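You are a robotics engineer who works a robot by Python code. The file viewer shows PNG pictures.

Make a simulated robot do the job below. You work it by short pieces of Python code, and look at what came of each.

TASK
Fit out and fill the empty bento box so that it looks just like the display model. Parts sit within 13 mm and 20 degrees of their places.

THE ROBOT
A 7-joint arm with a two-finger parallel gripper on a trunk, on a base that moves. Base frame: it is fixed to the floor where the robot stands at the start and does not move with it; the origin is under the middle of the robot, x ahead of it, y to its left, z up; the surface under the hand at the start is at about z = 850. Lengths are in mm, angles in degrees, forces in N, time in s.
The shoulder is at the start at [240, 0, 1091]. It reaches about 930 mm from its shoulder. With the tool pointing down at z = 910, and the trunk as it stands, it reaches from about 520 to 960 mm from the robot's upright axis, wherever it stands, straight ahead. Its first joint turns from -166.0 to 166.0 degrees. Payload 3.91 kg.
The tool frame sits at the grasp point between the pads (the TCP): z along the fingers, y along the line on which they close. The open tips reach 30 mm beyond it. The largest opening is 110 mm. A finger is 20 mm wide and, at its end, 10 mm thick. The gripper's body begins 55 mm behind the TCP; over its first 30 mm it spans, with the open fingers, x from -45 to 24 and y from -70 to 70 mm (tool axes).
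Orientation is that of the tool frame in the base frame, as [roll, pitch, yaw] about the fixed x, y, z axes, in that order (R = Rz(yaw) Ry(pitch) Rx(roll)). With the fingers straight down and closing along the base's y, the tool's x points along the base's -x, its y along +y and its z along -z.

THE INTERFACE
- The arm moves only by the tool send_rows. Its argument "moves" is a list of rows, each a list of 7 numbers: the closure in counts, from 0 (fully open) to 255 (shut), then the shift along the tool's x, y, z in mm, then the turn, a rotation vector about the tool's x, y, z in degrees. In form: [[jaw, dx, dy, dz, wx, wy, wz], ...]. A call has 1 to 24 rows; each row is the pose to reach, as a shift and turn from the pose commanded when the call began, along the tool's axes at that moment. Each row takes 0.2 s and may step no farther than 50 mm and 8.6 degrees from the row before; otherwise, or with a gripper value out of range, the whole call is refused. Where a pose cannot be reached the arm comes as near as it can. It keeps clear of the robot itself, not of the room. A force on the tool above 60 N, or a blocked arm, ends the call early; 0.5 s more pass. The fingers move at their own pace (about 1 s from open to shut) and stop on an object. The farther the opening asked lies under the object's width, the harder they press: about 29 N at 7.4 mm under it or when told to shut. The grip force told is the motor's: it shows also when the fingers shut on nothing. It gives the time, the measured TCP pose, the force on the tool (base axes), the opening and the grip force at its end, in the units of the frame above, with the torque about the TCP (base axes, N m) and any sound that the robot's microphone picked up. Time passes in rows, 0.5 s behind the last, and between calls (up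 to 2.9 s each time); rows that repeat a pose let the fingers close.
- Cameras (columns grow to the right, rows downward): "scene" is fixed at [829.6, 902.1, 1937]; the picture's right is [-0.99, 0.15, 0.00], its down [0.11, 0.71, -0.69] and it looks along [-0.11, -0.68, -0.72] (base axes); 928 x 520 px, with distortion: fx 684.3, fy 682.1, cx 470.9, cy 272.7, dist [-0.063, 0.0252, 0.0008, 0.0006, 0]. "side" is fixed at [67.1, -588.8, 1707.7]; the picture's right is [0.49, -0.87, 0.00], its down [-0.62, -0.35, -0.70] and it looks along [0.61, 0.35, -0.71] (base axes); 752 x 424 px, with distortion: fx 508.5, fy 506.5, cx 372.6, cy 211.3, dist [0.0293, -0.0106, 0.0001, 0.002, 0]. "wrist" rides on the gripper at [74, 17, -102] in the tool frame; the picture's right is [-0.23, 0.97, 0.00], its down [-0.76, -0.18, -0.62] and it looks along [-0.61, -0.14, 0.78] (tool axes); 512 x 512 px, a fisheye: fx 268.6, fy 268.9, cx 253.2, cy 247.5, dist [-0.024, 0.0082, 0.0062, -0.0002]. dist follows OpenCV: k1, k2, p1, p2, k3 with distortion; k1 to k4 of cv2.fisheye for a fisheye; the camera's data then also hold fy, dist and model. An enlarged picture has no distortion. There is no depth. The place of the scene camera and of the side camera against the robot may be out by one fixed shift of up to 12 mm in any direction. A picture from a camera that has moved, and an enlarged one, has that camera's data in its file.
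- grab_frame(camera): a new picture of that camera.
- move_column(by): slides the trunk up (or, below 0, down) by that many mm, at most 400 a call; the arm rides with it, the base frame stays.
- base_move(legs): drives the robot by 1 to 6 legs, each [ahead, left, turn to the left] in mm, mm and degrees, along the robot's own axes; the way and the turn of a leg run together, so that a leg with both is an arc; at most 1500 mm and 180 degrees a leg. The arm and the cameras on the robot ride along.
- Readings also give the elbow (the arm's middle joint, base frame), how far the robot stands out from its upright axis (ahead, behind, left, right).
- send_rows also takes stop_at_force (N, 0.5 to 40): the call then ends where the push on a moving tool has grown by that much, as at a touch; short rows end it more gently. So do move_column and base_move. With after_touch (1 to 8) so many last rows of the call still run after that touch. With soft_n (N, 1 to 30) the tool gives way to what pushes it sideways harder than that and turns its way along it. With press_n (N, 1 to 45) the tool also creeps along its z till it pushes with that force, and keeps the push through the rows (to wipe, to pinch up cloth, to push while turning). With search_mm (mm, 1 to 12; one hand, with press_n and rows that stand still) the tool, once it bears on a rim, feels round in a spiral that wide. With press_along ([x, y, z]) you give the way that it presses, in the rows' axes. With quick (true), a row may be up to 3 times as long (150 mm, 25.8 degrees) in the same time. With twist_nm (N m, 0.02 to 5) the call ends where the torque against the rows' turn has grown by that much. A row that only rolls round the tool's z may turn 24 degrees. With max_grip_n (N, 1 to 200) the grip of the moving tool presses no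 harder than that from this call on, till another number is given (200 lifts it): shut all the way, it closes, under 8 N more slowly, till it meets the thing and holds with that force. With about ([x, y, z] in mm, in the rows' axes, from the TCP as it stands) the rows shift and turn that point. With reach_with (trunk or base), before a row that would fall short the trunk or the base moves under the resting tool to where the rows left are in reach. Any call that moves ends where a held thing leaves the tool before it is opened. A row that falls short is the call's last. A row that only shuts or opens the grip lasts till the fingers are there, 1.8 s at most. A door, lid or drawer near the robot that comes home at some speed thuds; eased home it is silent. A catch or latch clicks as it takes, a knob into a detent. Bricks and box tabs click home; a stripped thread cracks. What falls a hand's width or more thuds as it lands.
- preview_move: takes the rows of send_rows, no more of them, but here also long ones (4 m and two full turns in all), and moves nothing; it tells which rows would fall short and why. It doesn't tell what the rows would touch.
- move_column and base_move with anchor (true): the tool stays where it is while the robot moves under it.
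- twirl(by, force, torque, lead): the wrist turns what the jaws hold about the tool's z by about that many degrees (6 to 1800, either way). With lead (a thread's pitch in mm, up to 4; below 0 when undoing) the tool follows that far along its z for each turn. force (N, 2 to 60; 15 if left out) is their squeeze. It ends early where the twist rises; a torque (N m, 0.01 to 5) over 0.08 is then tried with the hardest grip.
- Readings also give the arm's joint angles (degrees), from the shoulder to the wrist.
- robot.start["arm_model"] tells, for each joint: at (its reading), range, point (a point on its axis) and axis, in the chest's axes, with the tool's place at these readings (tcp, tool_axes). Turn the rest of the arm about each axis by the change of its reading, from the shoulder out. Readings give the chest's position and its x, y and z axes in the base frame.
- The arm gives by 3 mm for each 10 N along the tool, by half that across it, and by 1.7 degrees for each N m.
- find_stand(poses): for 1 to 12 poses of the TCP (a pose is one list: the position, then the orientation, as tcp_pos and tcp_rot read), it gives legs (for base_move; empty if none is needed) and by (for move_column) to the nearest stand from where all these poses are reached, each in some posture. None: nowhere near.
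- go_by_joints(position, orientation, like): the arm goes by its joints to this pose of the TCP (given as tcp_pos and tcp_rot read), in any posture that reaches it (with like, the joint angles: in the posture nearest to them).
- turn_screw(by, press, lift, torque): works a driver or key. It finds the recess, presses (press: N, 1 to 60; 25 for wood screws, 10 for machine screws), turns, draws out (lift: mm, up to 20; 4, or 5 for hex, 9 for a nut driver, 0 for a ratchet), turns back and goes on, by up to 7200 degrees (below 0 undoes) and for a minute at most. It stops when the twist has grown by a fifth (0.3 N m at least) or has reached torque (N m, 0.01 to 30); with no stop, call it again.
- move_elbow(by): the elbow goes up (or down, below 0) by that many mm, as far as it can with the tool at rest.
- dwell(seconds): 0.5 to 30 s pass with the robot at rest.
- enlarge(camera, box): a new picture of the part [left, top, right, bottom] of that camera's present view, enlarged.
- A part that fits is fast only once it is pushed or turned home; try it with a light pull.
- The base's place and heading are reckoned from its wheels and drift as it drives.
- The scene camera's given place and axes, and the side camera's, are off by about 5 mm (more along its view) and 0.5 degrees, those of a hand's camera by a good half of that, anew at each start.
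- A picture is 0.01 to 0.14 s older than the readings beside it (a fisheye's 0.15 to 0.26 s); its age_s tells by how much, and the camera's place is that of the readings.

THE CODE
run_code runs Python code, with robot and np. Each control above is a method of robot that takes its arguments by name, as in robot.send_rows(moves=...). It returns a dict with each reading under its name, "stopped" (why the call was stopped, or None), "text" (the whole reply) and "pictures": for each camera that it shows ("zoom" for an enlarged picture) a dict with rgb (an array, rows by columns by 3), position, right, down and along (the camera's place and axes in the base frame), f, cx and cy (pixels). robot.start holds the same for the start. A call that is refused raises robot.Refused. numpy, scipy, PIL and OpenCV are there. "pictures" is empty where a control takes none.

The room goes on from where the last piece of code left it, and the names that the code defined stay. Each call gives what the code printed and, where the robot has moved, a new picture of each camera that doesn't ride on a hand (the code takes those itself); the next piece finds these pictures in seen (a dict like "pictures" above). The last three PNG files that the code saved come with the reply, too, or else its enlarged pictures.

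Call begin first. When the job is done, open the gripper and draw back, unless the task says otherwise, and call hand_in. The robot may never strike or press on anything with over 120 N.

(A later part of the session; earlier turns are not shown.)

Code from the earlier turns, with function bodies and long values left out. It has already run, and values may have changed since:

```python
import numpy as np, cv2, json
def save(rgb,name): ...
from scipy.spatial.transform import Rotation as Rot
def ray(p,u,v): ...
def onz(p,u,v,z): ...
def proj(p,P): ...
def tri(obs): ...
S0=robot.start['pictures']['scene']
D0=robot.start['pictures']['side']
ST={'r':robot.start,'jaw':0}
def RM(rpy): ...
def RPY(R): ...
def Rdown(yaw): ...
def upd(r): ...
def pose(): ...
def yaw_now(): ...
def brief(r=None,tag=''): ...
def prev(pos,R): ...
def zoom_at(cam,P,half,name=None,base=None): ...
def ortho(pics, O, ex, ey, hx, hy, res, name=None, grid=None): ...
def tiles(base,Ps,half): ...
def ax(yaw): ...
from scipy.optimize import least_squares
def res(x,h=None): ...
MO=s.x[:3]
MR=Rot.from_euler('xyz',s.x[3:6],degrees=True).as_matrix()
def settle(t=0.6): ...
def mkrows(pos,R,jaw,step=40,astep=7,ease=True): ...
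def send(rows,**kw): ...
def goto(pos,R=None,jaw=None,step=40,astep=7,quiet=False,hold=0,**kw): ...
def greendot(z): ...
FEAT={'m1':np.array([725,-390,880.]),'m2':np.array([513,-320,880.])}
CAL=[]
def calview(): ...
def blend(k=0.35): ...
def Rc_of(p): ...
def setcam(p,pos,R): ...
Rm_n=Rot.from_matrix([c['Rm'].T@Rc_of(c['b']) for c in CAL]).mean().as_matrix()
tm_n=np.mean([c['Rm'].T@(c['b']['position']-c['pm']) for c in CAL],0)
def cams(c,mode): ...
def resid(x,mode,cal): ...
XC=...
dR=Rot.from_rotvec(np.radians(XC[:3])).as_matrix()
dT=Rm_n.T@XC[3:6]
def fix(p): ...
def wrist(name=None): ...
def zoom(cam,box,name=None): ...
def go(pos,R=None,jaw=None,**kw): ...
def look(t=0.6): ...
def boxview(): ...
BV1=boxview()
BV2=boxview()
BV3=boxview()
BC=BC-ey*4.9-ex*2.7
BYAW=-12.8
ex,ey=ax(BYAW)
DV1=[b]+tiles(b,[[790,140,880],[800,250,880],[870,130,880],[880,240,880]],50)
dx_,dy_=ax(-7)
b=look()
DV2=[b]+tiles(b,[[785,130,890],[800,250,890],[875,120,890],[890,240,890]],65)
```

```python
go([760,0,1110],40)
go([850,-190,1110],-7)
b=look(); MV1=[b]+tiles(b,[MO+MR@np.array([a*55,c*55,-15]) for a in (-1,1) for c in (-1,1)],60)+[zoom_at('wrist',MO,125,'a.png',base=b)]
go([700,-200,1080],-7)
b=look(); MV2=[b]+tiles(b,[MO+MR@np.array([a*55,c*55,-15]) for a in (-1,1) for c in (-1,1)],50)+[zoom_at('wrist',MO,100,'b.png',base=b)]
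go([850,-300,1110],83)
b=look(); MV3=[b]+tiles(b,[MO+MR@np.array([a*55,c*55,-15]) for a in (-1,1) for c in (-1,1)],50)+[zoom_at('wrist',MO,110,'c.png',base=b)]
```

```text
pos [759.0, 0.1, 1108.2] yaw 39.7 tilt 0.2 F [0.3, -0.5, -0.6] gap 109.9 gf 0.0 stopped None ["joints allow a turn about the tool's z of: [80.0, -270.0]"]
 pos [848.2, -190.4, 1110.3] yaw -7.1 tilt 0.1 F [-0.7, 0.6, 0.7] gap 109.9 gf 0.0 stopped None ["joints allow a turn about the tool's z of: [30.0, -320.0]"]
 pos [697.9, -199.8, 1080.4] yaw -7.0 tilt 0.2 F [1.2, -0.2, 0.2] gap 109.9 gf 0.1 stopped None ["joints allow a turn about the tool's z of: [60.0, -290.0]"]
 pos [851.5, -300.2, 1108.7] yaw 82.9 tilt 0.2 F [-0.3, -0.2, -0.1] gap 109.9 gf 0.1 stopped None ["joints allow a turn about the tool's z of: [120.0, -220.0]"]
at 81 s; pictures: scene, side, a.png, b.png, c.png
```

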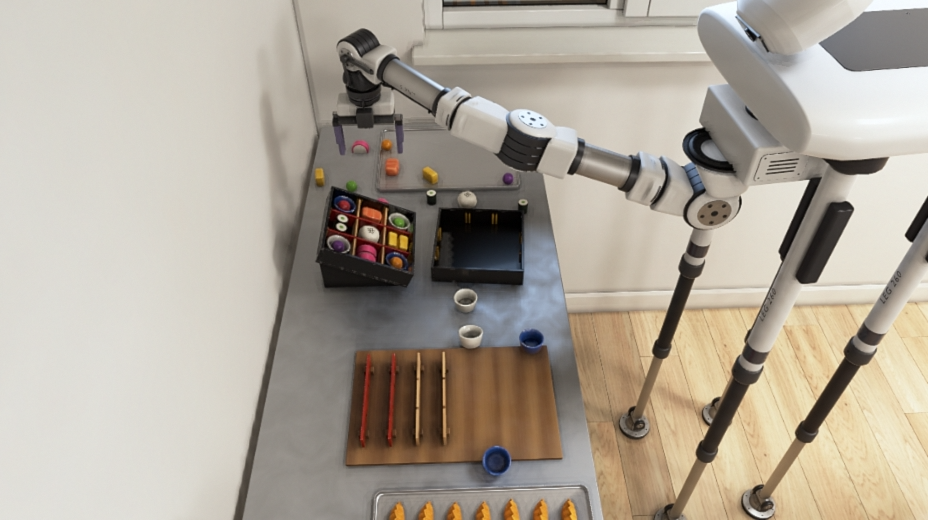

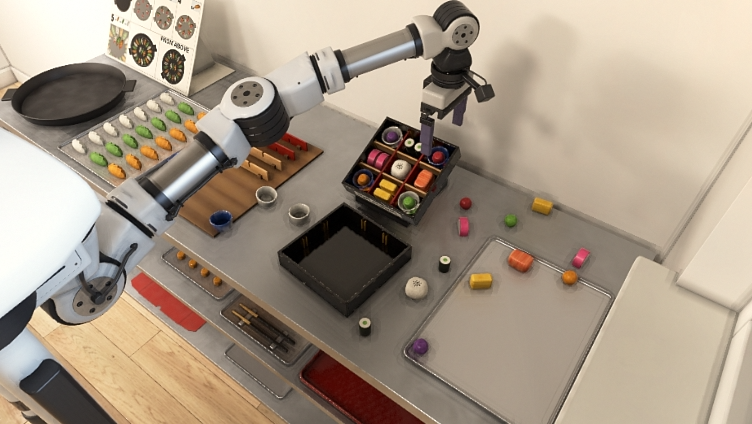

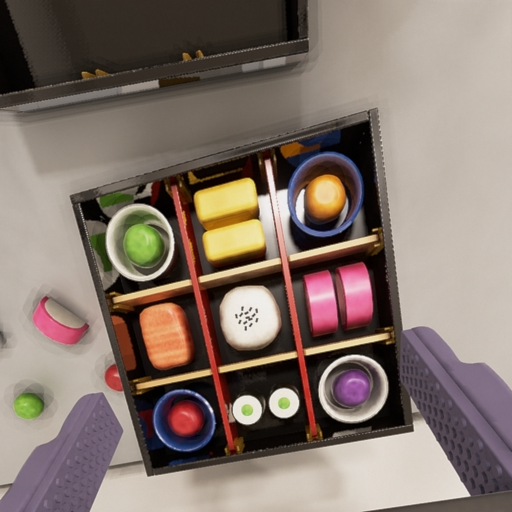

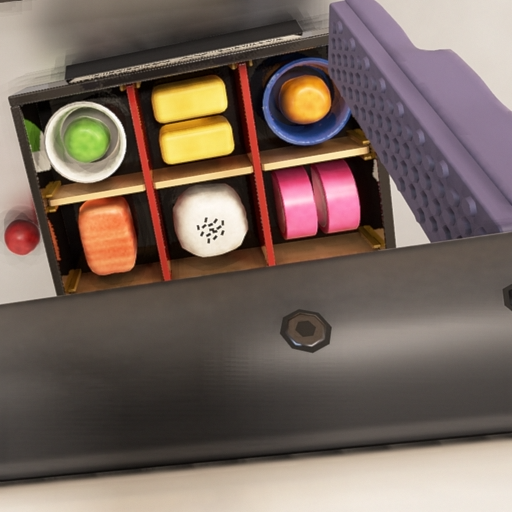

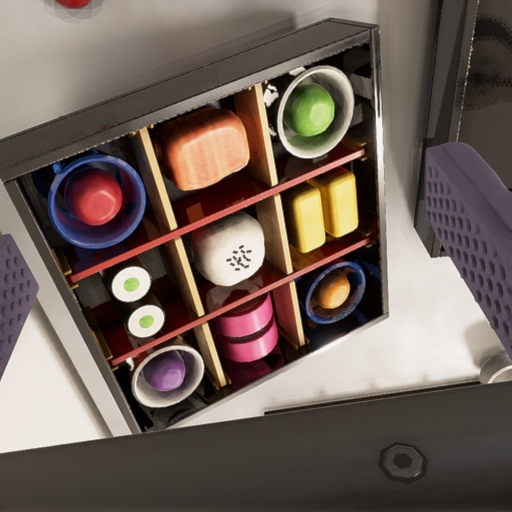

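```python
A,B,C3=MV1[-1],MV2[-1],MV3[-1]
obsM=[(A,(70,195),(-1,-1)),(A,(377,108),(-1,1)),(A,(413,430),(1,1)),(A,(147,475),(1,-1)),(B,(9,98),(-1,-1)),(C3,(380,25),(-1,-1)),(C3,(389,317),(-1,1))]
s=least_squares(res,[860,-220,950,0,-22,-10,99]); print(s.x,s.fun)
s=least_squares(lambda x:res(x,99.2),[860,-220,950,0,-22,-10]); print(s.x,s.fun)
MO=s.x[:3]; MR=Rot.from_euler('xyz',s.x[3:6],degrees=True).as_matrix()
for n,o in [('maki R',[(A,247,410),(C3,131,284)]),('maki L',[(A,284,403),(C3,146,321)]),('rice',[(A,246,318),(B,210,228),(C3,240,258)]),('green',[(A,143,243),(B,88,138),(C3,310,107)]),('orange',[(A,324,197),(B,305,99)]),('red',[(A,185,418),(C3,94,196)]),('purple',[(A,351,387),(C3,165,371)]),('cup wR',[(A,141,242),(B,84,141),(C3,315,111)]),('cup bR',[(A,184,420),(C3,95,200)]),('cup wL',[(A,353,388),(C3,168,375)])]:
    X,e=tri(o); print(n,MR.T@(X-MO),e)
for V in (MV1,MV2,MV3): print('cam',MR.T@(V[0]['position']-MO))
o=[ortho(V[:-1],MO-MR[:,2]*8,-MR[:,1],-MR[:,0],105,105,0.22,n+'.png',grid=20) for n,V in zip('abc',(MV1,MV2,MV3))]
```

```text
[ 870.4 -199.3  960.4    0.2  -25.    -7.7   98.4] [-0.9 -1.   0.2 -1.  -0.5  0.6 -0.1  0.1  1.5  0.9 -0.6 -0.3 -0.6 -0.7]
[ 871.7 -199.1  958.8   -0.1  -24.4   -7.7] [-1.3 -1.2  1.7 -1.  -0.2  0.8  1.   0.5  0.8  0.3 -0.7 -1.6 -1.5 -0.7]
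maki R [ 63.6 -13.8  -4.5] [0.1, 0.1]
maki L [63.5 13.7 -4.5] [0.1, 0.1]
rice [-0.7 -1.3 -4.2] [1.1, 1.7, 1.2]
green [-65.3 -63.9 -18.1] [0.1, 0.2, 0.2]
orange [-65.   63.3 -18.1] [0.5, 0.5]
red [ 63.1 -64.  -15.5] [0.2, 0.2]
purple [ 63.   63.4 -12.9] [0.4, 0.4]
cup wR [-64.7 -64.1 -11.9] [0.8, 1.4, 0.6]
cup bR [ 63.7 -63.9 -11. ] [0.2, 0.2]
cup wL [62.9 63.9 -8.8] [0.0, 0.0]
cam [ 16.2  21.5 271.9]
cam [-130.    -9.8  303.8]
cam [  83.7 -176.5  239.9]
at 81 s; pictures: a.png, b.png, c.png
```

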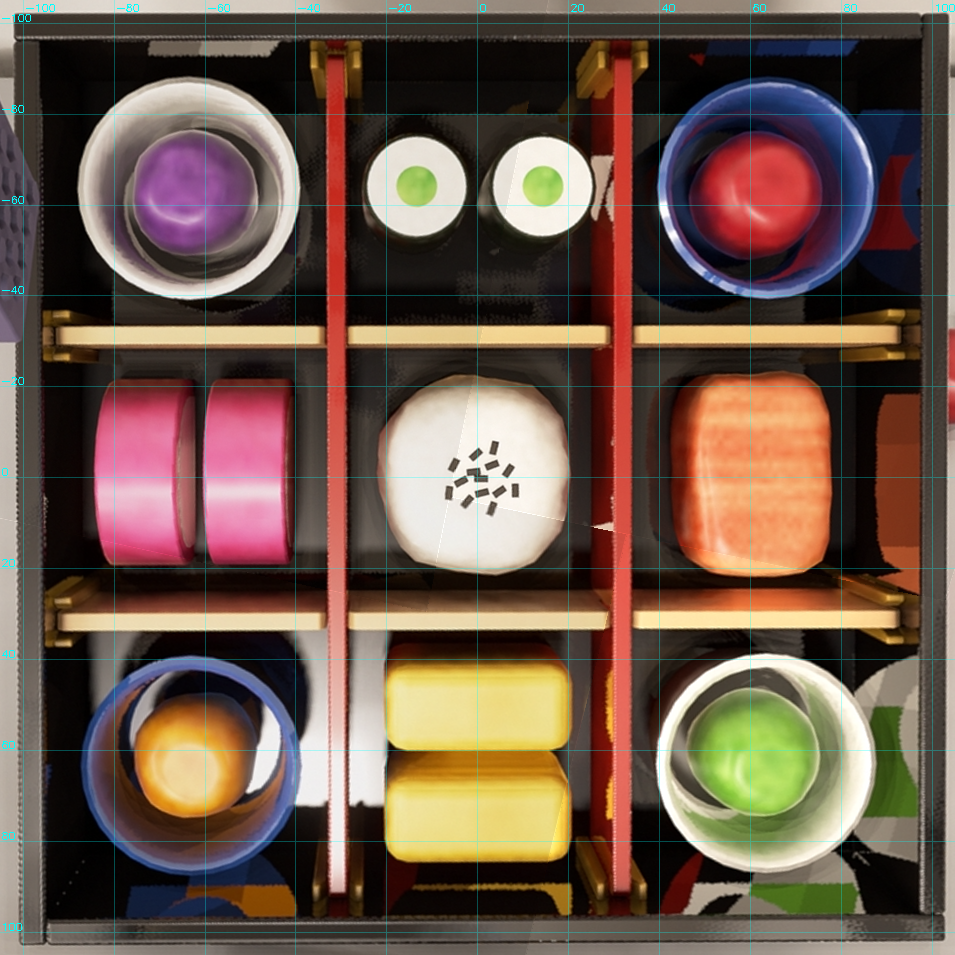

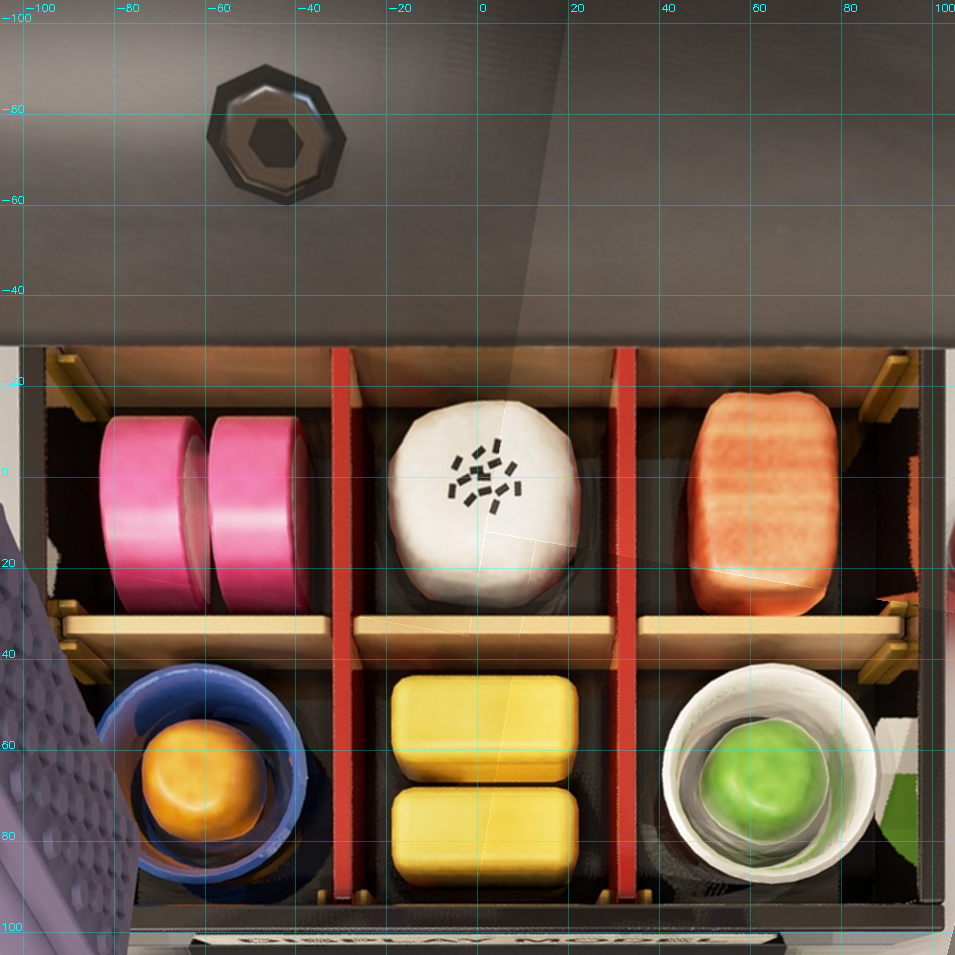

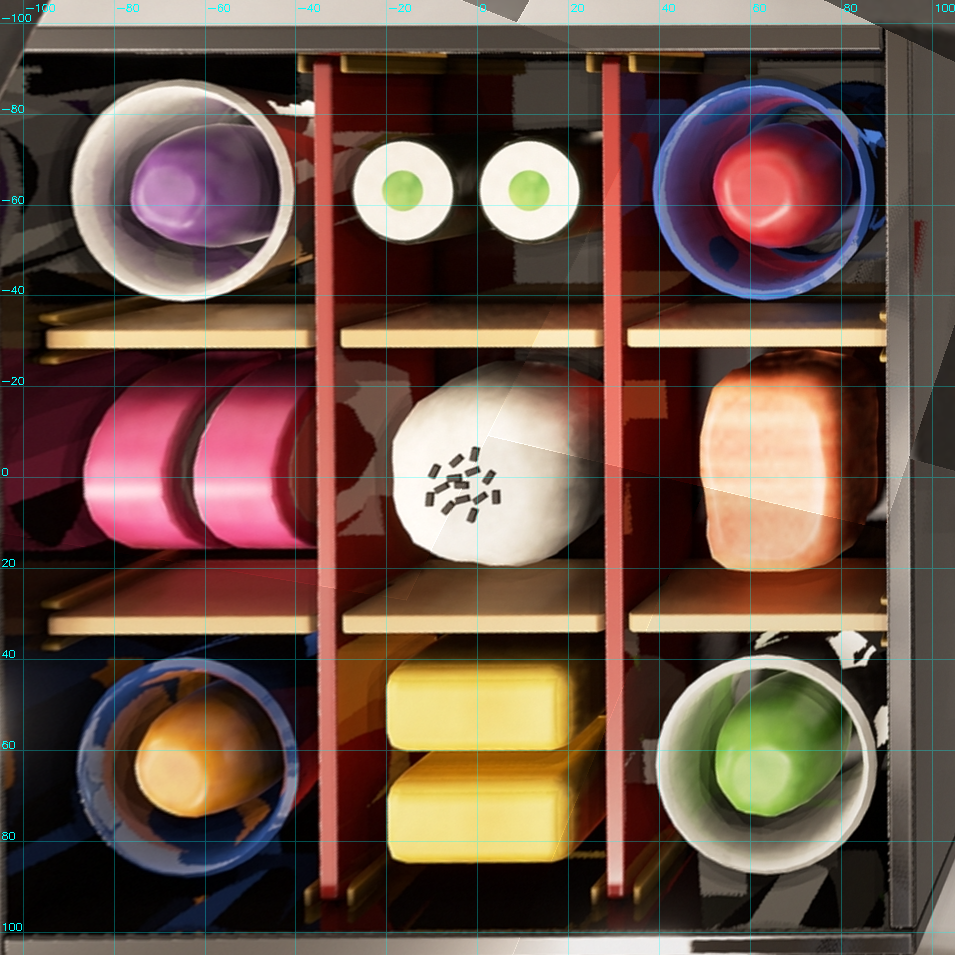

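```python
print('sill',tri([(S0,413,50),(D0,641,257)]))
for n,a,z in [('edge',(535,122),850),('edge',(566,310),850),('edge',(600,510),850),('back',(320,125),850),('back',(245,510),850),('floorwall',(600,310),0),('floorwall',(900,300),0),('foot',(634,425),0),('foot',(762,502),0),('foot',(716,410),0)]: print(n,onz(S0,*a,z))
go([600,-250,1100],30)
b=look()
pm,Rm=pose()
z1=zoom_at('side',pm+Rm@np.array([0,0,-10]),45,'a.png')
go([600,-250,1100],120)
b=look(); pm2,Rm2=pose()
z2=zoom_at('side',pm2+Rm2@np.array([0,0,-10]),45,'b.png')
ortho(z2,pm2,Rm2[:,1],Rm2[:,2],90,70,0.2,'c.png',grid=10)
```

```text
sill (array([ 728.5, -701.1, 1082.4]), [2.0, 2.0])
edge [ 403.2 -676.7  850. ]
edge [490.4  12.2 850. ]
edge [542.4 447.8 850. ]
back [ 999.4 -756.3  850. ]
back [1126.5  359.2  850. ]
floorwall [  99.6 -664.     0. ]
floorwall [-1064.3  -532.4     0. ]
foot [ 128.1 -170.1    0. ]
foot [-170.7  148.2    0. ]
foot [-159.3 -181.1    0. ]
 pos [601.5, -250.1, 1099.7] yaw 30.0 tilt 0.4 F [-0.8, -0.1, 0.2] gap 109.9 gf 0.0 stopped None ["joints allow a turn about the tool's z of: [110.0, -240.0]"]
 pos [599.7, -249.9, 1100.0] yaw 120.2 tilt 0.0 F [-0.9, 0.0, 0.5] gap 109.9 gf 0.0 stopped None ["joints allow a turn about the tool's z of: [200.0, -150.0]"]
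at 88 s; pictures: scene, side, a.png, b.png, c.png
```

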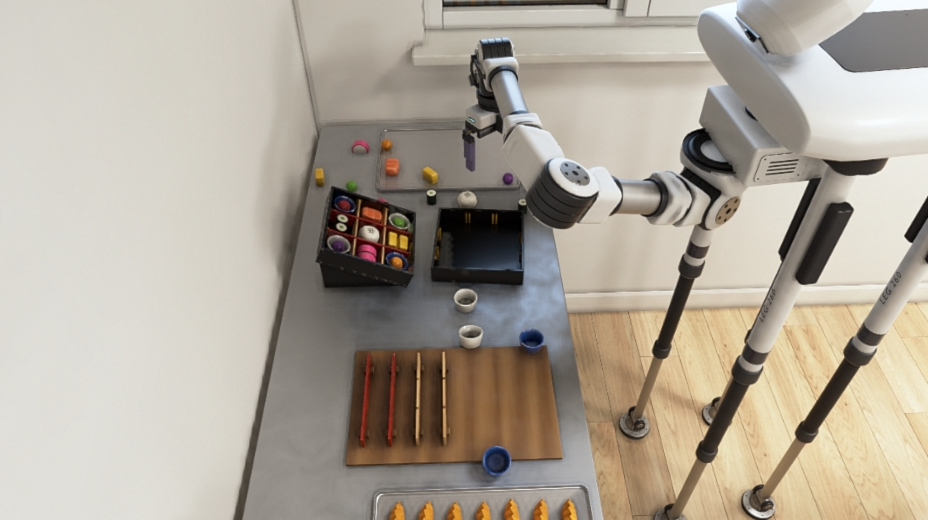

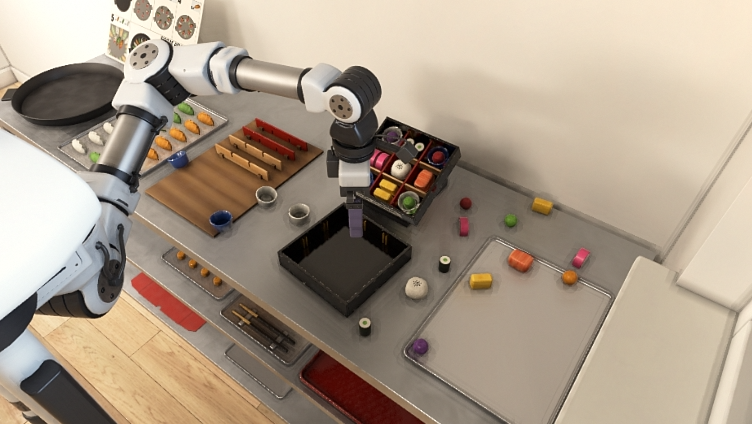

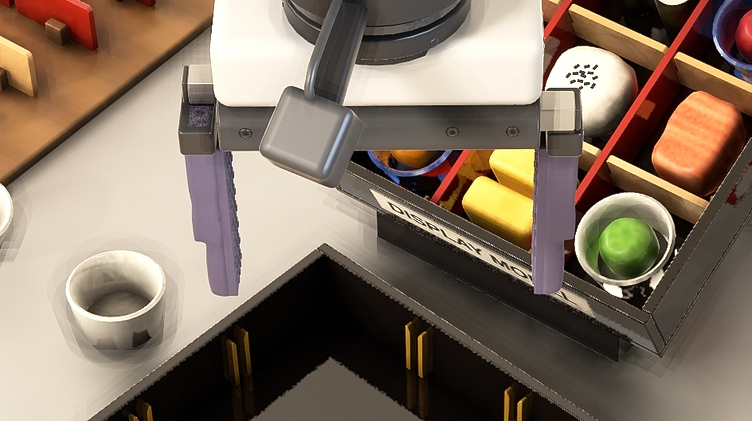

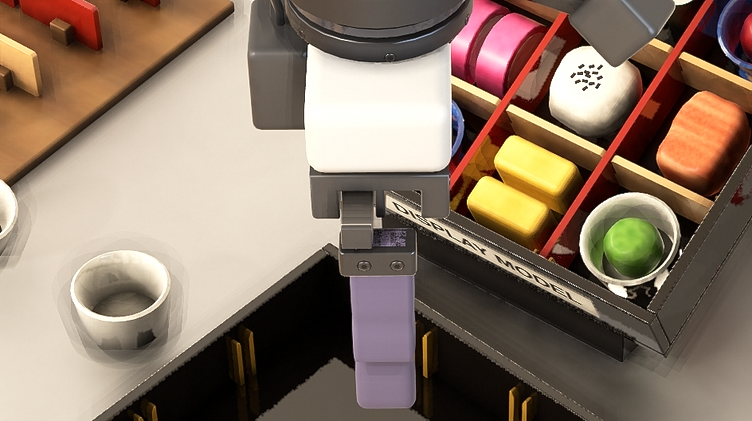

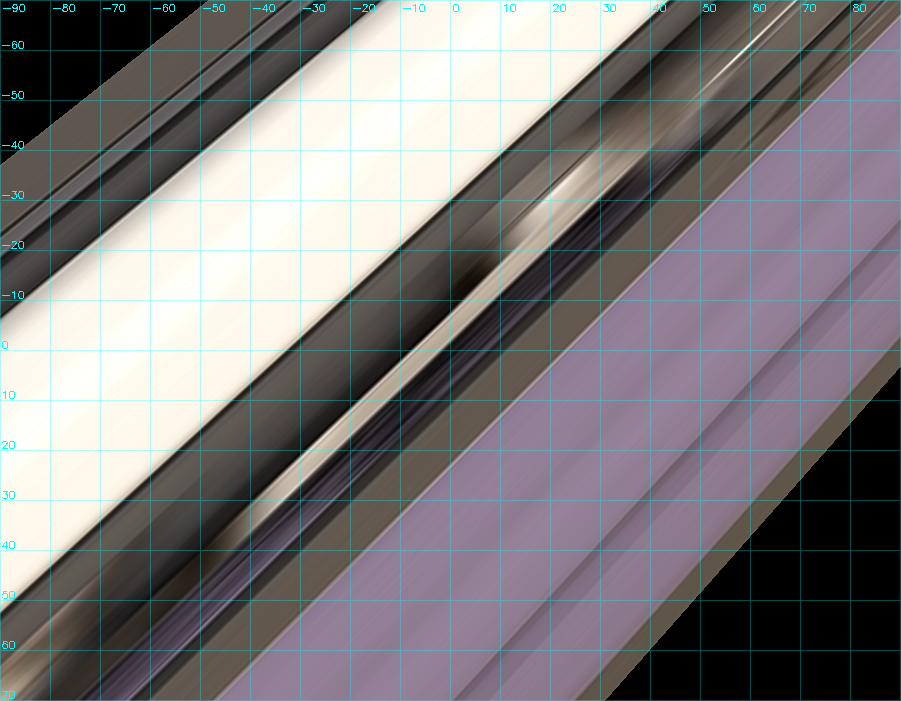

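```python
def J(gap): return int(round(np.clip(255*(1-gap/110.),0,255)))
def dpos(col,row): return np.array([835,190,893.5])-dy_*col-dx_*row
DIV={'w2':dpos(0.2,66.2),'w1':dpos(0.4,18.3),'r2':dpos(0.7,-29.9),'r1':dpos(1.0,-77.6)}; DYAW=-7.35
print(DIV)
def toolview(pics,zt,name,cx=40,hx=75,hy=40,res=0.15,grid=10):
    # top view in the tool frame (of the picture's own camera pose) on the plane tool z = zt; columns: tool x, rows: tool y
    p=pics[0]; Rt=Rc_of(p)@(Rm_n@dR).T; Pt=np.array(p['position'])-Rt@(tm_n+XC[3:6])
    return ortho(pics,Pt+Rt@np.array([cx,0,zt]),Rt[:,0],Rt[:,1],hx,hy,res,name,grid=grid)
def toolpose(p):
    Rt=Rc_of(p)@(Rm_n@dR).T; return np.array(p['position'])-Rt@(tm_n+XC[3:6]),Rt
def ttiles(b,pts,half):
    Pt,Rt=toolpose(b); return [zoom_at('wrist',Pt+Rt@np.array(q,float),half,base=b) for q in pts]
go([720,50,1080],83)
D=DIV['w2']
go([D[0],D[1],945],DYAW+90,jaw=J(26))
b=look('a.png' and 0.6); save(b['rgb'],'a.png')
Pt,Rt=toolpose(b); zt=Pt[2]-893.5; print(Pt,zt)
V=[b]+ttiles(b,[[80,0,zt],[30,0,zt],[-20,0,zt]],65)
toolview(V,zt,'b.png',cx=30,hx=80,hy=60)
```

```text
{'w2': array([769.3, 197.9, 893.5]), 'w1': array([816.8, 191.8, 893.5]), 'r2': array([864.6, 185.7, 893.5]), 'r1': array([911.9, 179.6, 893.5])}
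 pos [719.5, 48.8, 1081.6] yaw 83.0 tilt 0.2 F [0.1, -0.2, 0.5] gap 109.9 gf 0.0 stopped None ["joints allow a turn about the tool's z of: [120.0, -230.0]"]
 pos [770.6, 200.0, 945.2] yaw 83.0 tilt 0.1 F [-0.1, -0.3, -0.5] gap 25.4 gf 0.1 stopped None ["joints allow a turn about the tool's z of: [90.0, -240.0]"]
[770.4 197.9 945.2] 51.66771600747427
at 94 s; pictures: scene, side, a.png, b.png
```

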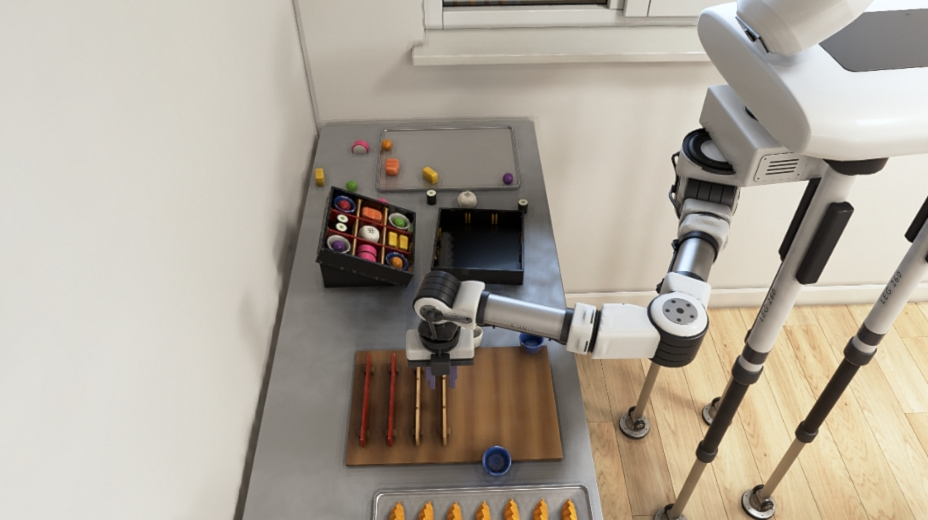

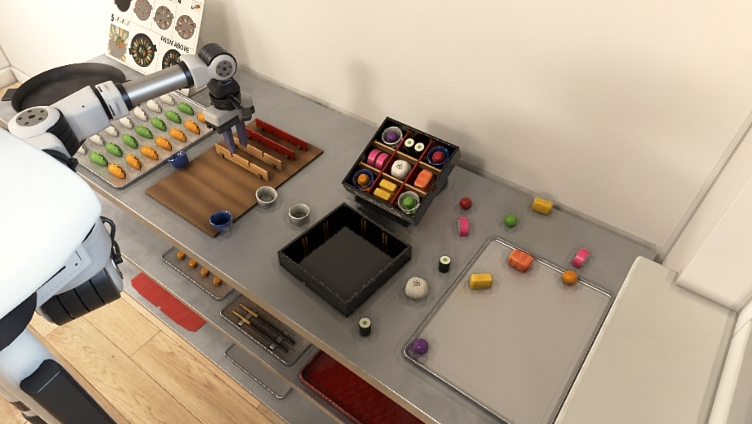

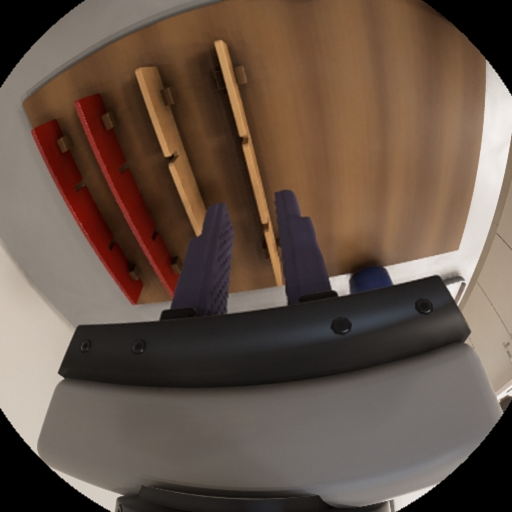

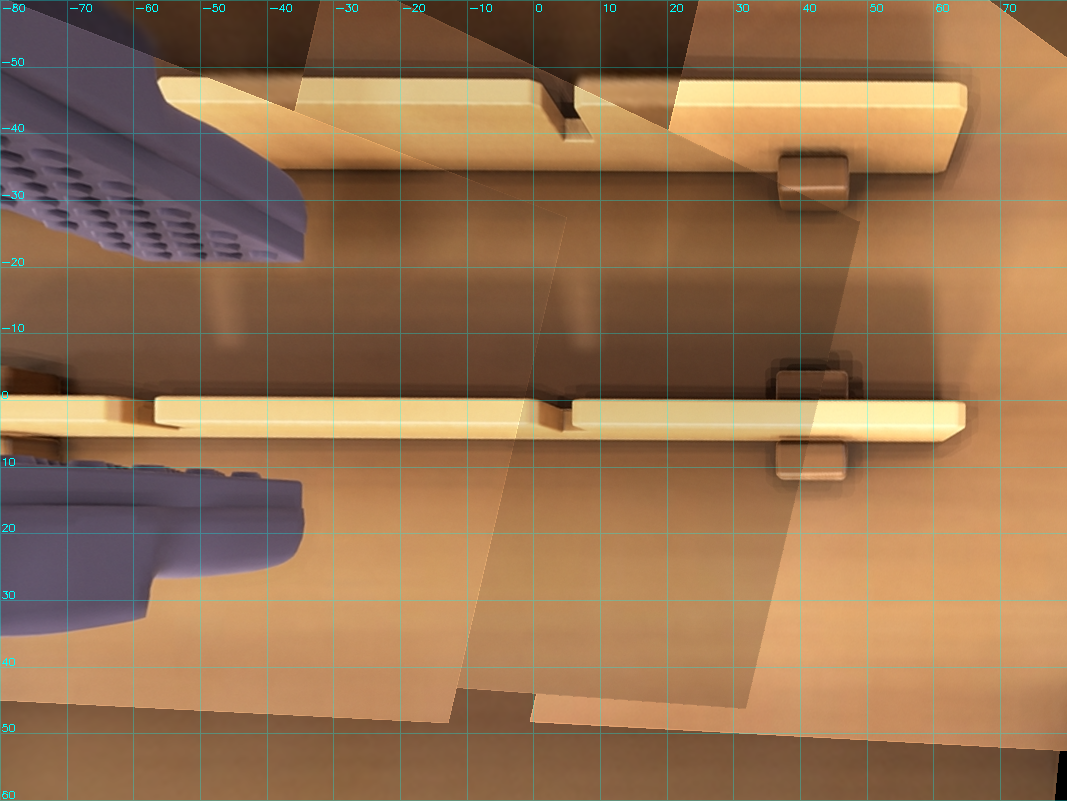

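```python
def setjaw(j,n=2,**kw):
    return send([[j,0,0,0,0,0,0]]*n,**kw)
def tipviews():
    b=look(); g=ST['r']['finger_gap']
    V=ttiles(b,[[0,-g/2,26],[0,g/2,26]],43)
    print(g)
    return V,g
go([D[0],D[1],960],DYAW+90)
F1,g1=tipviews()
setjaw(0); F2,g2=tipviews()
setjaw(255); F3,g3=tipviews(); brief()
toolview(F1,26,'a.png',cx=0,hx=22,hy=30,res=0.07,grid=5)
toolview(F2,26,'b.png',cx=0,hx=22,hy=72,res=0.12,grid=5)
toolview(F3,26,'c.png',cx=0,hx=22,hy=22,res=0.07,grid=5)
```

```text
pos [769.1, 198.1, 960.5] yaw 82.4 tilt 0.2 F [0.1, 0.4, 0.4] gap 25.4 gf 0.1 stopped None ["joints allow a turn about the tool's z of: [90.0, -250.0]"]
25.4
110.1
0.0
 pos [769.3, 198.2, 960.0] yaw 82.4 tilt 0.1 F [-0.8, -0.2, 0.5] gap 0.0 gf 22.6 stopped None ['mean force: [0.1, -0.02, -0.36]']
at 100 s; pictures: scene, side, a.png, b.png, c.png
```

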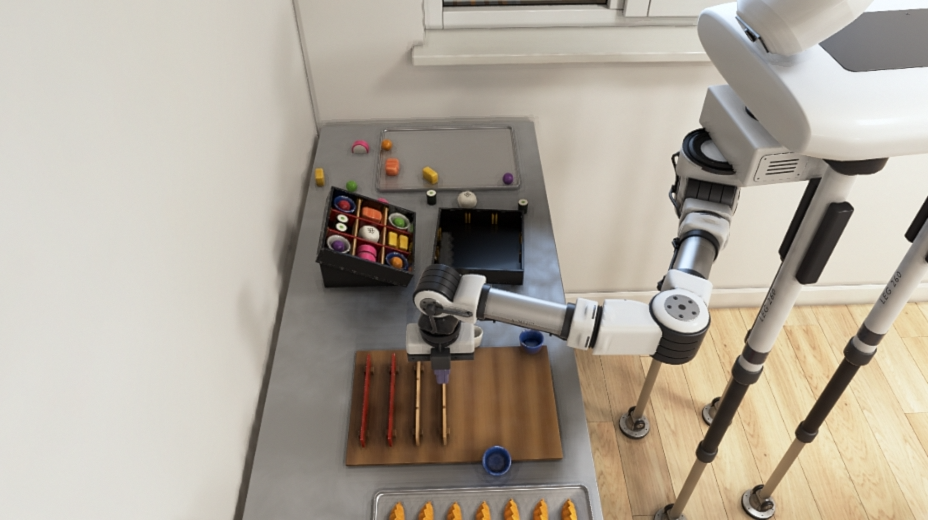

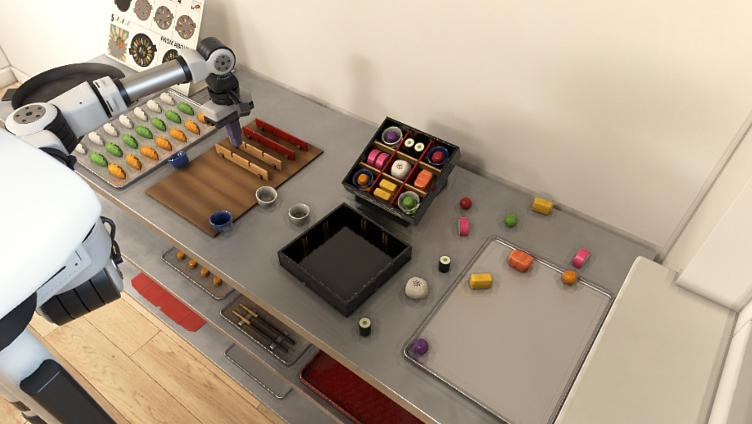

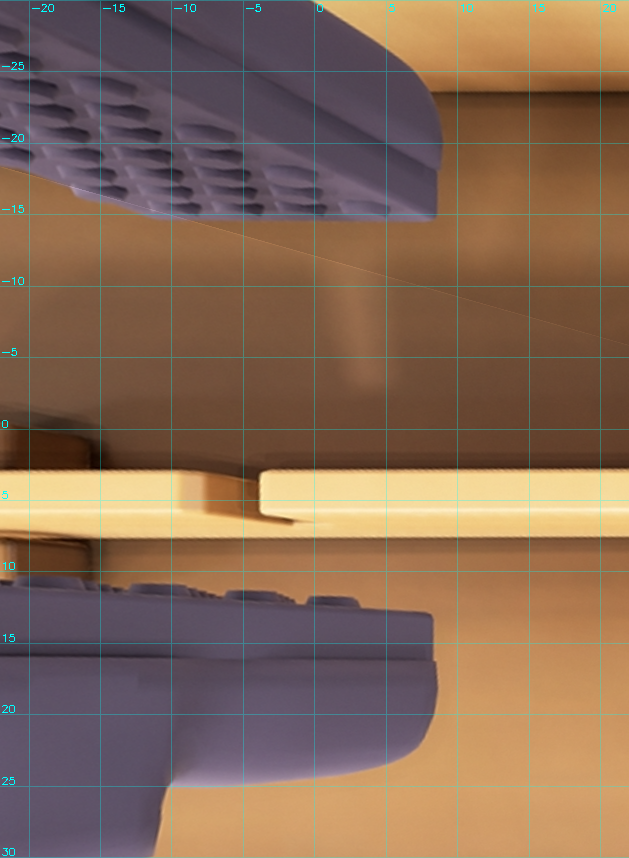

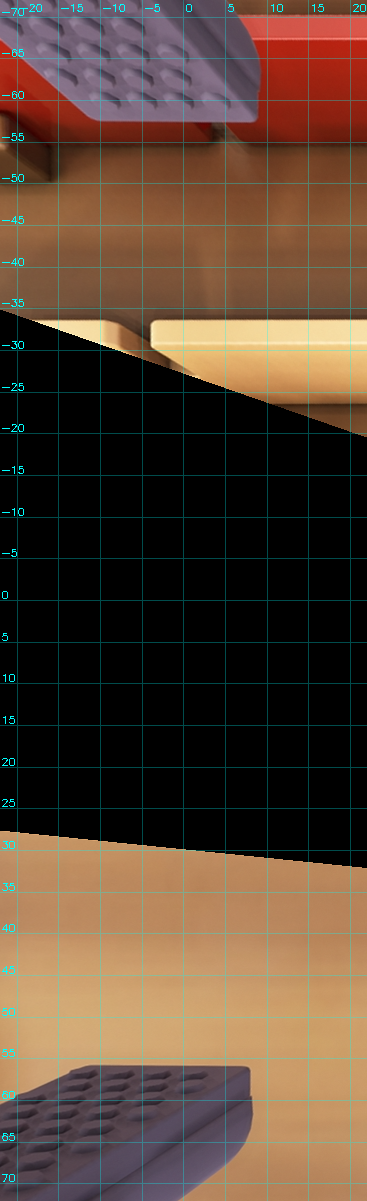

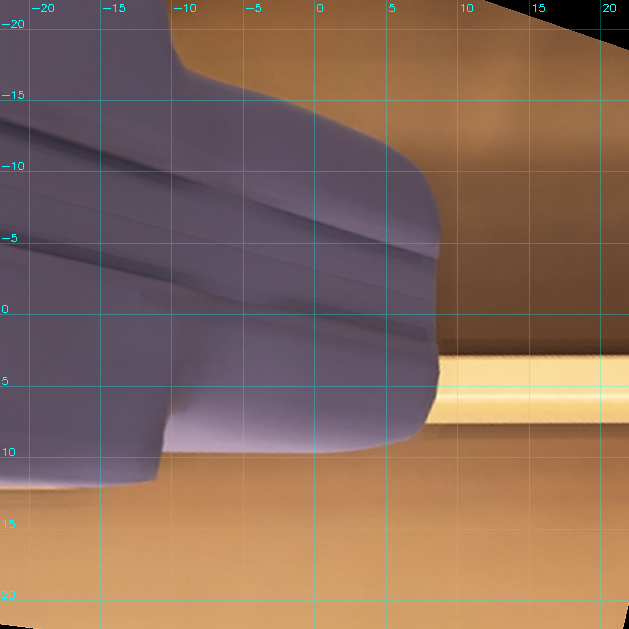

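```python
go([705,205,960],DYAW+90)
go([705,205,905],quiet=True)
r=go([705,205,878],step=2,stop_at_force=2.0)
settle(0.6); brief(); b=wrist(); print(toolpose(b)[0])
go([705,205,960])
```

```text
pos [706.4, 203.2, 958.2] yaw 82.4 tilt 0.2 F [-0.7, -0.5, 0.0] gap 0.0 gf 22.4 stopped None ["joints allow a turn about the tool's z of: [100.0, -240.0]"]
REBASED pos [705.4, 204.0, 888.9] yaw 82.8 tilt 0.1 F [0.1, -0.4, -0.6] gap 0.0 gf 23.2 stopped stopped in row 12: the force on the tool changed by as much as was asked; the commanded pose now lies on the row's line, as far along as the tool got ["joints allow a turn about the tool's z of: [100.0, -240.0]", "stopped in row 12: the force on the tool changed by as much as was asked; the commanded pose now lies on the row's line, as far along as the tool got"]
 pos [705.4, 204.0, 888.9] yaw 82.8 tilt 0.1 F [-0.5, 0.6, -0.3] gap 0.0 gf 23.0 stopped None ['mean force: [0.13, -0.48, -0.24]']
[705.4 204.3 887.4]
 pos [704.9, 205.8, 958.3] yaw 82.8 tilt 0.1 F [-0.3, 0.7, 0.4] gap 0.0 gf 23.1 stopped None ["joints allow a turn about the tool's z of: [100.0, -240.0]"]
at 106 s; pictures: scene, side
```

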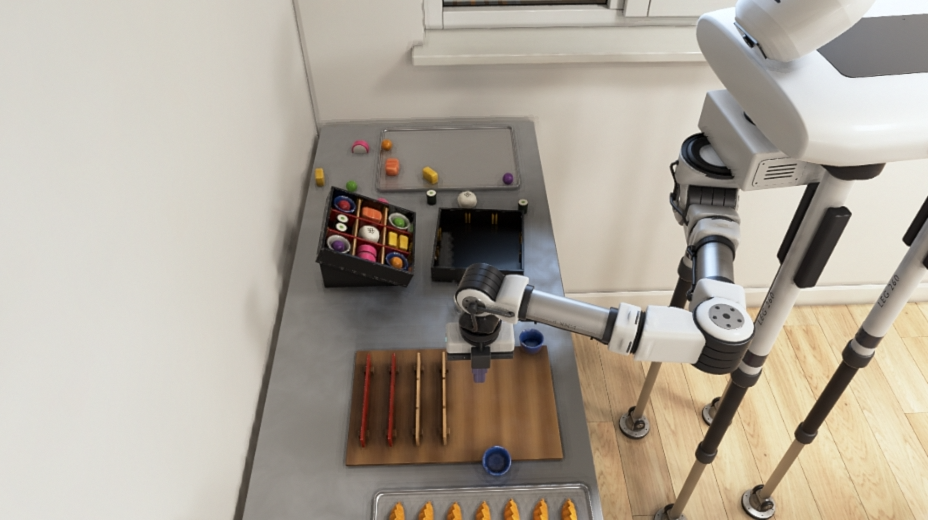

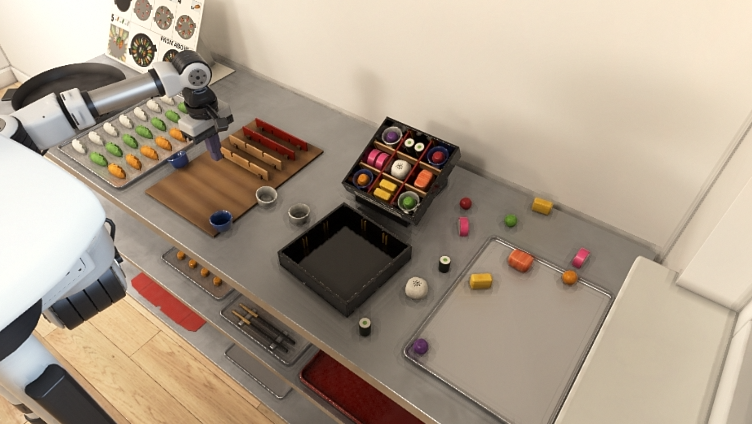

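```python
XC[5]+=5.8; dT=Rm_n.T@XC[3:6]
Rf=Rot.from_euler('z',0.5,degrees=True).as_matrix(); Of=np.array([-0.45,-0.55,0])
def toolpose(p):
    Rt=Rc_of(p)@(Rm_n@dR).T; Pt=np.array(p['position'])-Rt@(tm_n+XC[3:6])
    return Pt+Rt@Of,Rt@Rf
def toolview(pics,zt,name,cx=40,hx=75,hy=40,res=0.15,grid=10,cy=0):
    Pt,Rt=toolpose(pics[0])
    return ortho(pics,Pt+Rt@np.array([cx,cy,zt]),Rt[:,0],Rt[:,1],hx,hy,res,name,grid=grid)
def rel(dx=0,dy=0,dz=0,wz=0,jaw=None,wx=0,wy=0,**kw):
    p0,R0=ST['cmd']
    return goto(p0+R0@np.array([dx,dy,dz],float),R0@Rot.from_rotvec(np.radians([wx,wy,wz])).as_matrix(),jaw,**kw)
ZT=848.; ZF=857.2; ZR=894.2; BC[2]=ZR; MO[2]-=5.8
for k in DIV: DIV[k][2]=887.7
D=DIV['w2']
go([D[0],D[1],930],DYAW+90+0.3,jaw=J(26))
b=look()
Pt,Rt=toolpose(b); zt=Pt[2]-887.7; print(Pt,zt)
V=[b]+ttiles(b,[[75,0,zt],[-20,0,zt]],85)
toolview(V,zt,'b.png',cx=0,hx=100,hy=25,res=0.15)
```

```text
pos [770.1, 199.2, 926.6] yaw 82.8 tilt 0.1 F [0.1, 0.5, -0.3] gap 25.8 gf 0.0 stopped None ["joints allow a turn about the tool's z of: [90.0, -240.0]"]
[770.8 200.2 929.3] 41.63740838192757
at 108 s; pictures: scene, side, b.png
```

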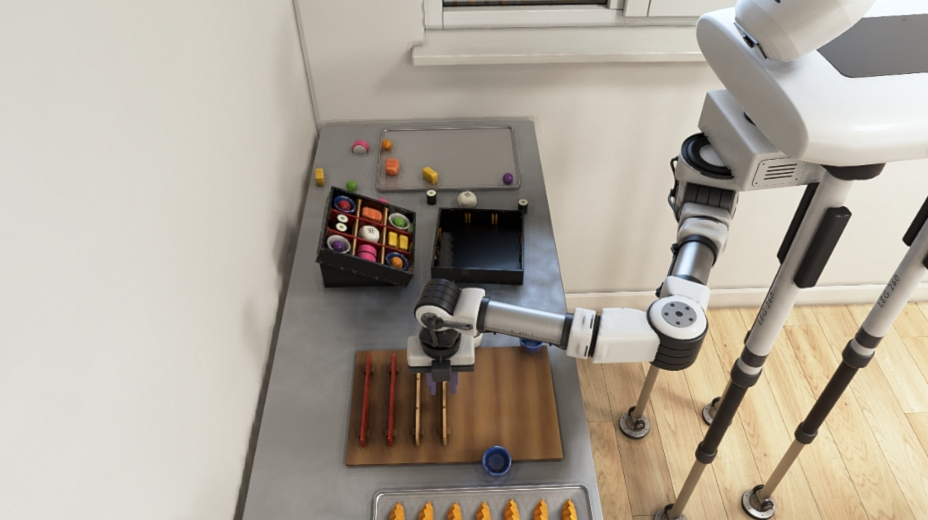

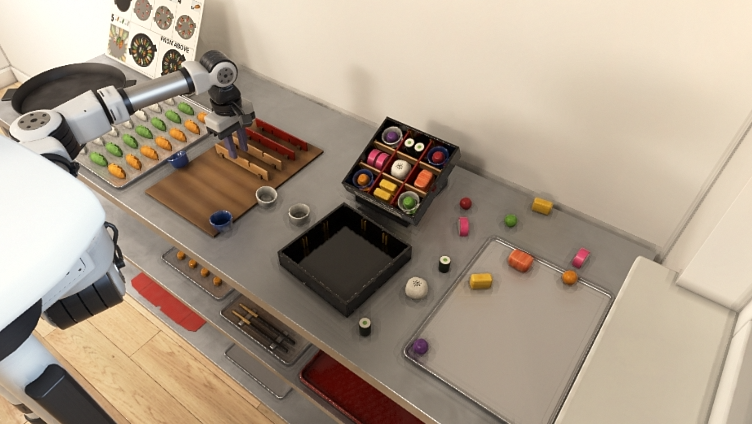

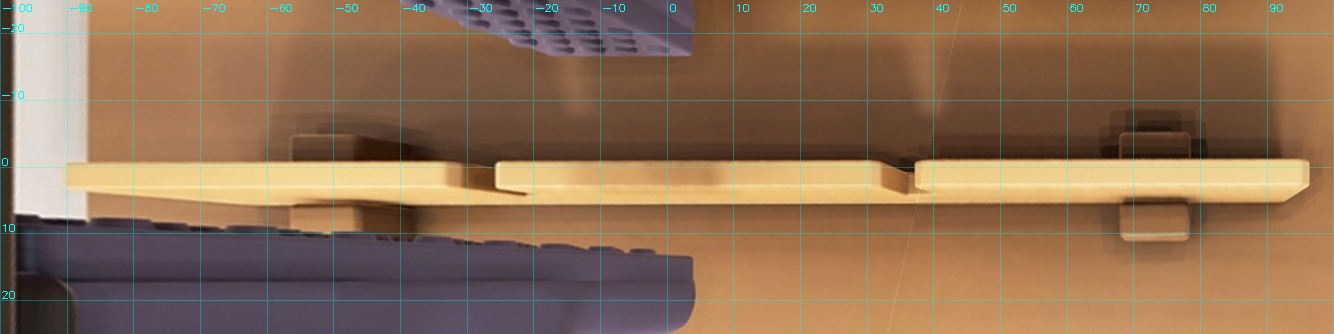

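```python
rel(3.1,0.95,0,-0.15,quiet=True)
rel(dz=27.3,step=8,stop_at_force=5)
setjaw(J(8)); r=setjaw(255,4); brief()
r=rel(dz=-25,step=4,stop_at_force=12)
if not r['stopped']:
    rel(dz=-45,step=15)
    b=look(); save(b['rgb'],'a.png')
    V=[b]+ttiles(b,[[80,0,25],[25,0,25]],70)
    toolview(V,14,'b.png',cx=45,hx=60,hy=20,res=0.1,grid=5)
    zoom_at('side',pose()[0]-[0,0,25],40,'c.png')
```

```text
pos [767.4, 195.3, 902.2] yaw 82.9 tilt 0.1 F [-0.4, 0.4, 0.4] gap 25.8 gf 0.0 stopped None ["joints allow a turn about the tool's z of: [100.0, -240.0]"]
 pos [767.5, 195.3, 902.1] yaw 83.1 tilt 0.1 F [0.3, 0.6, 0.2] gap 3.1 gf 28.4 stopped None ['mean force: [0.31, 0.04, -0.2]', "joints allow a turn about the tool's z of: [100.0, -240.0]"]
 pos [766.8, 195.4, 925.8] yaw 83.3 tilt 0.0 F [0.1, 0.1, -0.4] gap 3.1 gf 29.3 stopped None ["joints allow a turn about the tool's z of: [100.0, -240.0]"]
 pos [768.3, 195.6, 971.9] yaw 83.3 tilt 0.1 F [-1.1, -0.4, -1.0] gap 3.1 gf 28.7 stopped None ["joints allow a turn about the tool's z of: [100.0, -250.0]"]
at 117 s; pictures: scene, side, a.png, b.png, c.png
```

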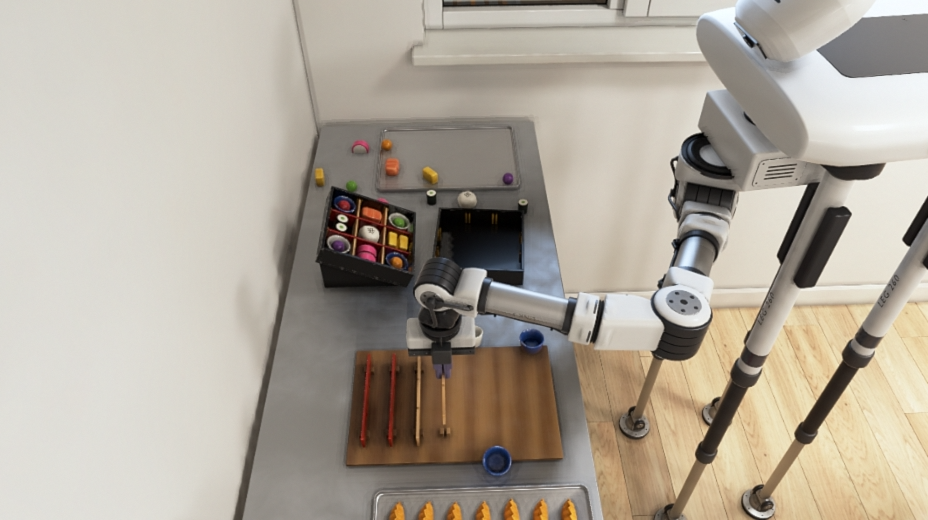

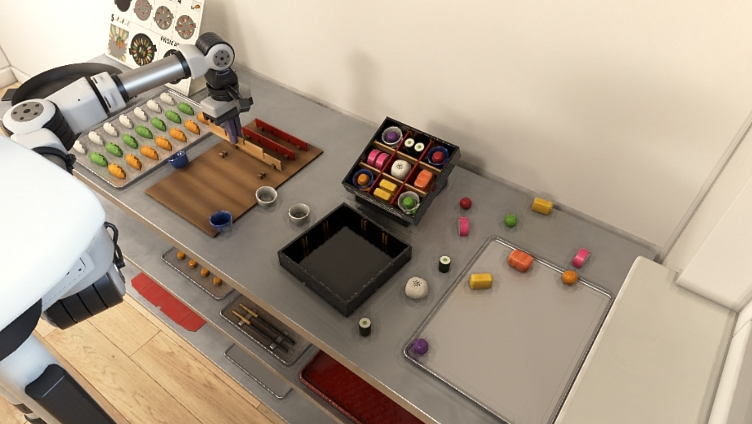

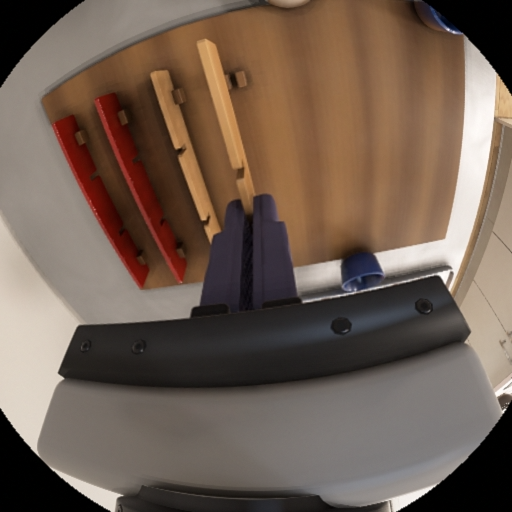

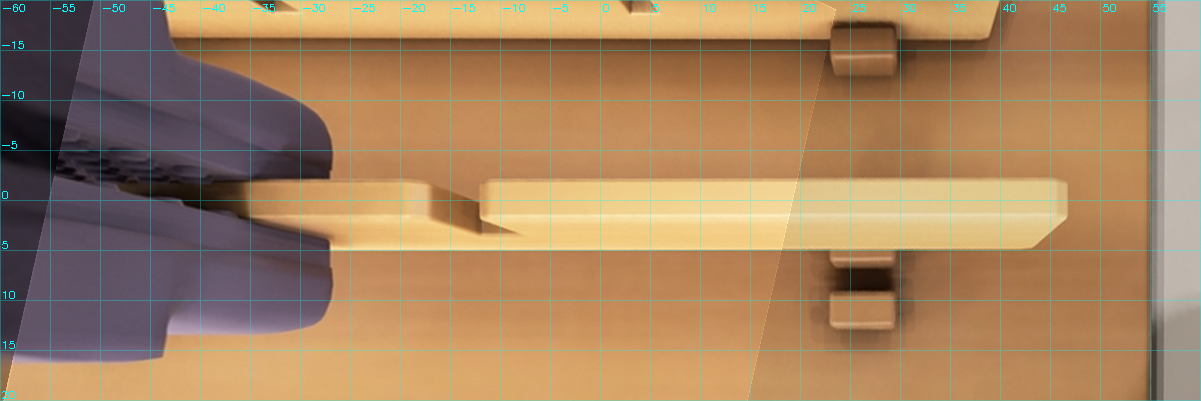

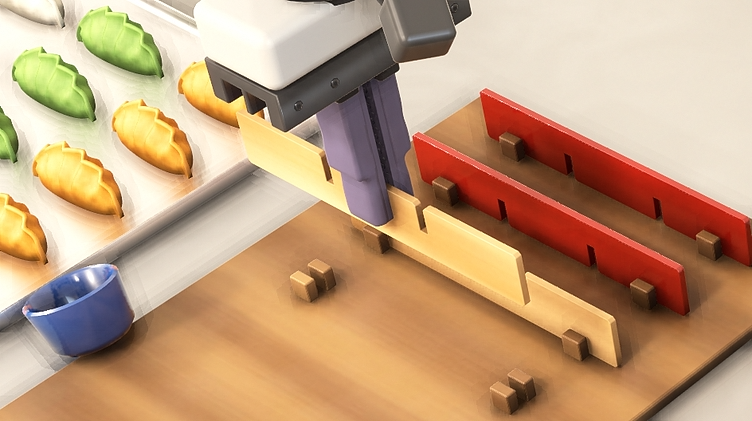

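```python
def bpos(x,y,z): 
    e1,e2=ax(BYAW); P=BC+e1*x+e2*y; return np.array([P[0],P[1],z])
rel(dz=-30,quiet=True)
go(bpos(31.6,-1.2,1000),BYAW+90.5,step=30)
go(bpos(31.6,-1.2,945),step=15)
b=look(); save(b['rgb'],'a.png')
Pt,Rt=toolpose(b); zt=Pt[2]-ZR; print(Pt,zt)
V=[b]+ttiles(b,[[85,55,zt],[85,0,zt],[20,80,zt],[20,-60,zt],[-70,70,zt]],60)
toolview(V,zt,'b.png',cx=0,hx=110,hy=110,res=0.2,cy=31.6,grid=20)
z=ttiles(b,[[92,0,zt]],25)
toolview(z,zt+3,'c.png',cx=88,hx=14,hy=14,res=0.04,grid=2)
```

```text
pos [666.6, -203.2, 998.1] yaw 77.8 tilt 0.1 F [0.3, -0.2, 0.4] gap 3.1 gf 28.9 stopped None ["joints allow a turn about the tool's z of: [150.0, -200.0]"]
 pos [666.5, -205.3, 943.9] yaw 77.8 tilt 0.1 F [-0.5, 0.6, -0.8] gap 3.1 gf 28.9 stopped None ["joints allow a turn about the tool's z of: [150.0, -200.0]"]
[ 666.4 -204.   943.6] 49.40701547188394
at 123 s; pictures: scene, side, a.png, b.png, c.png
```

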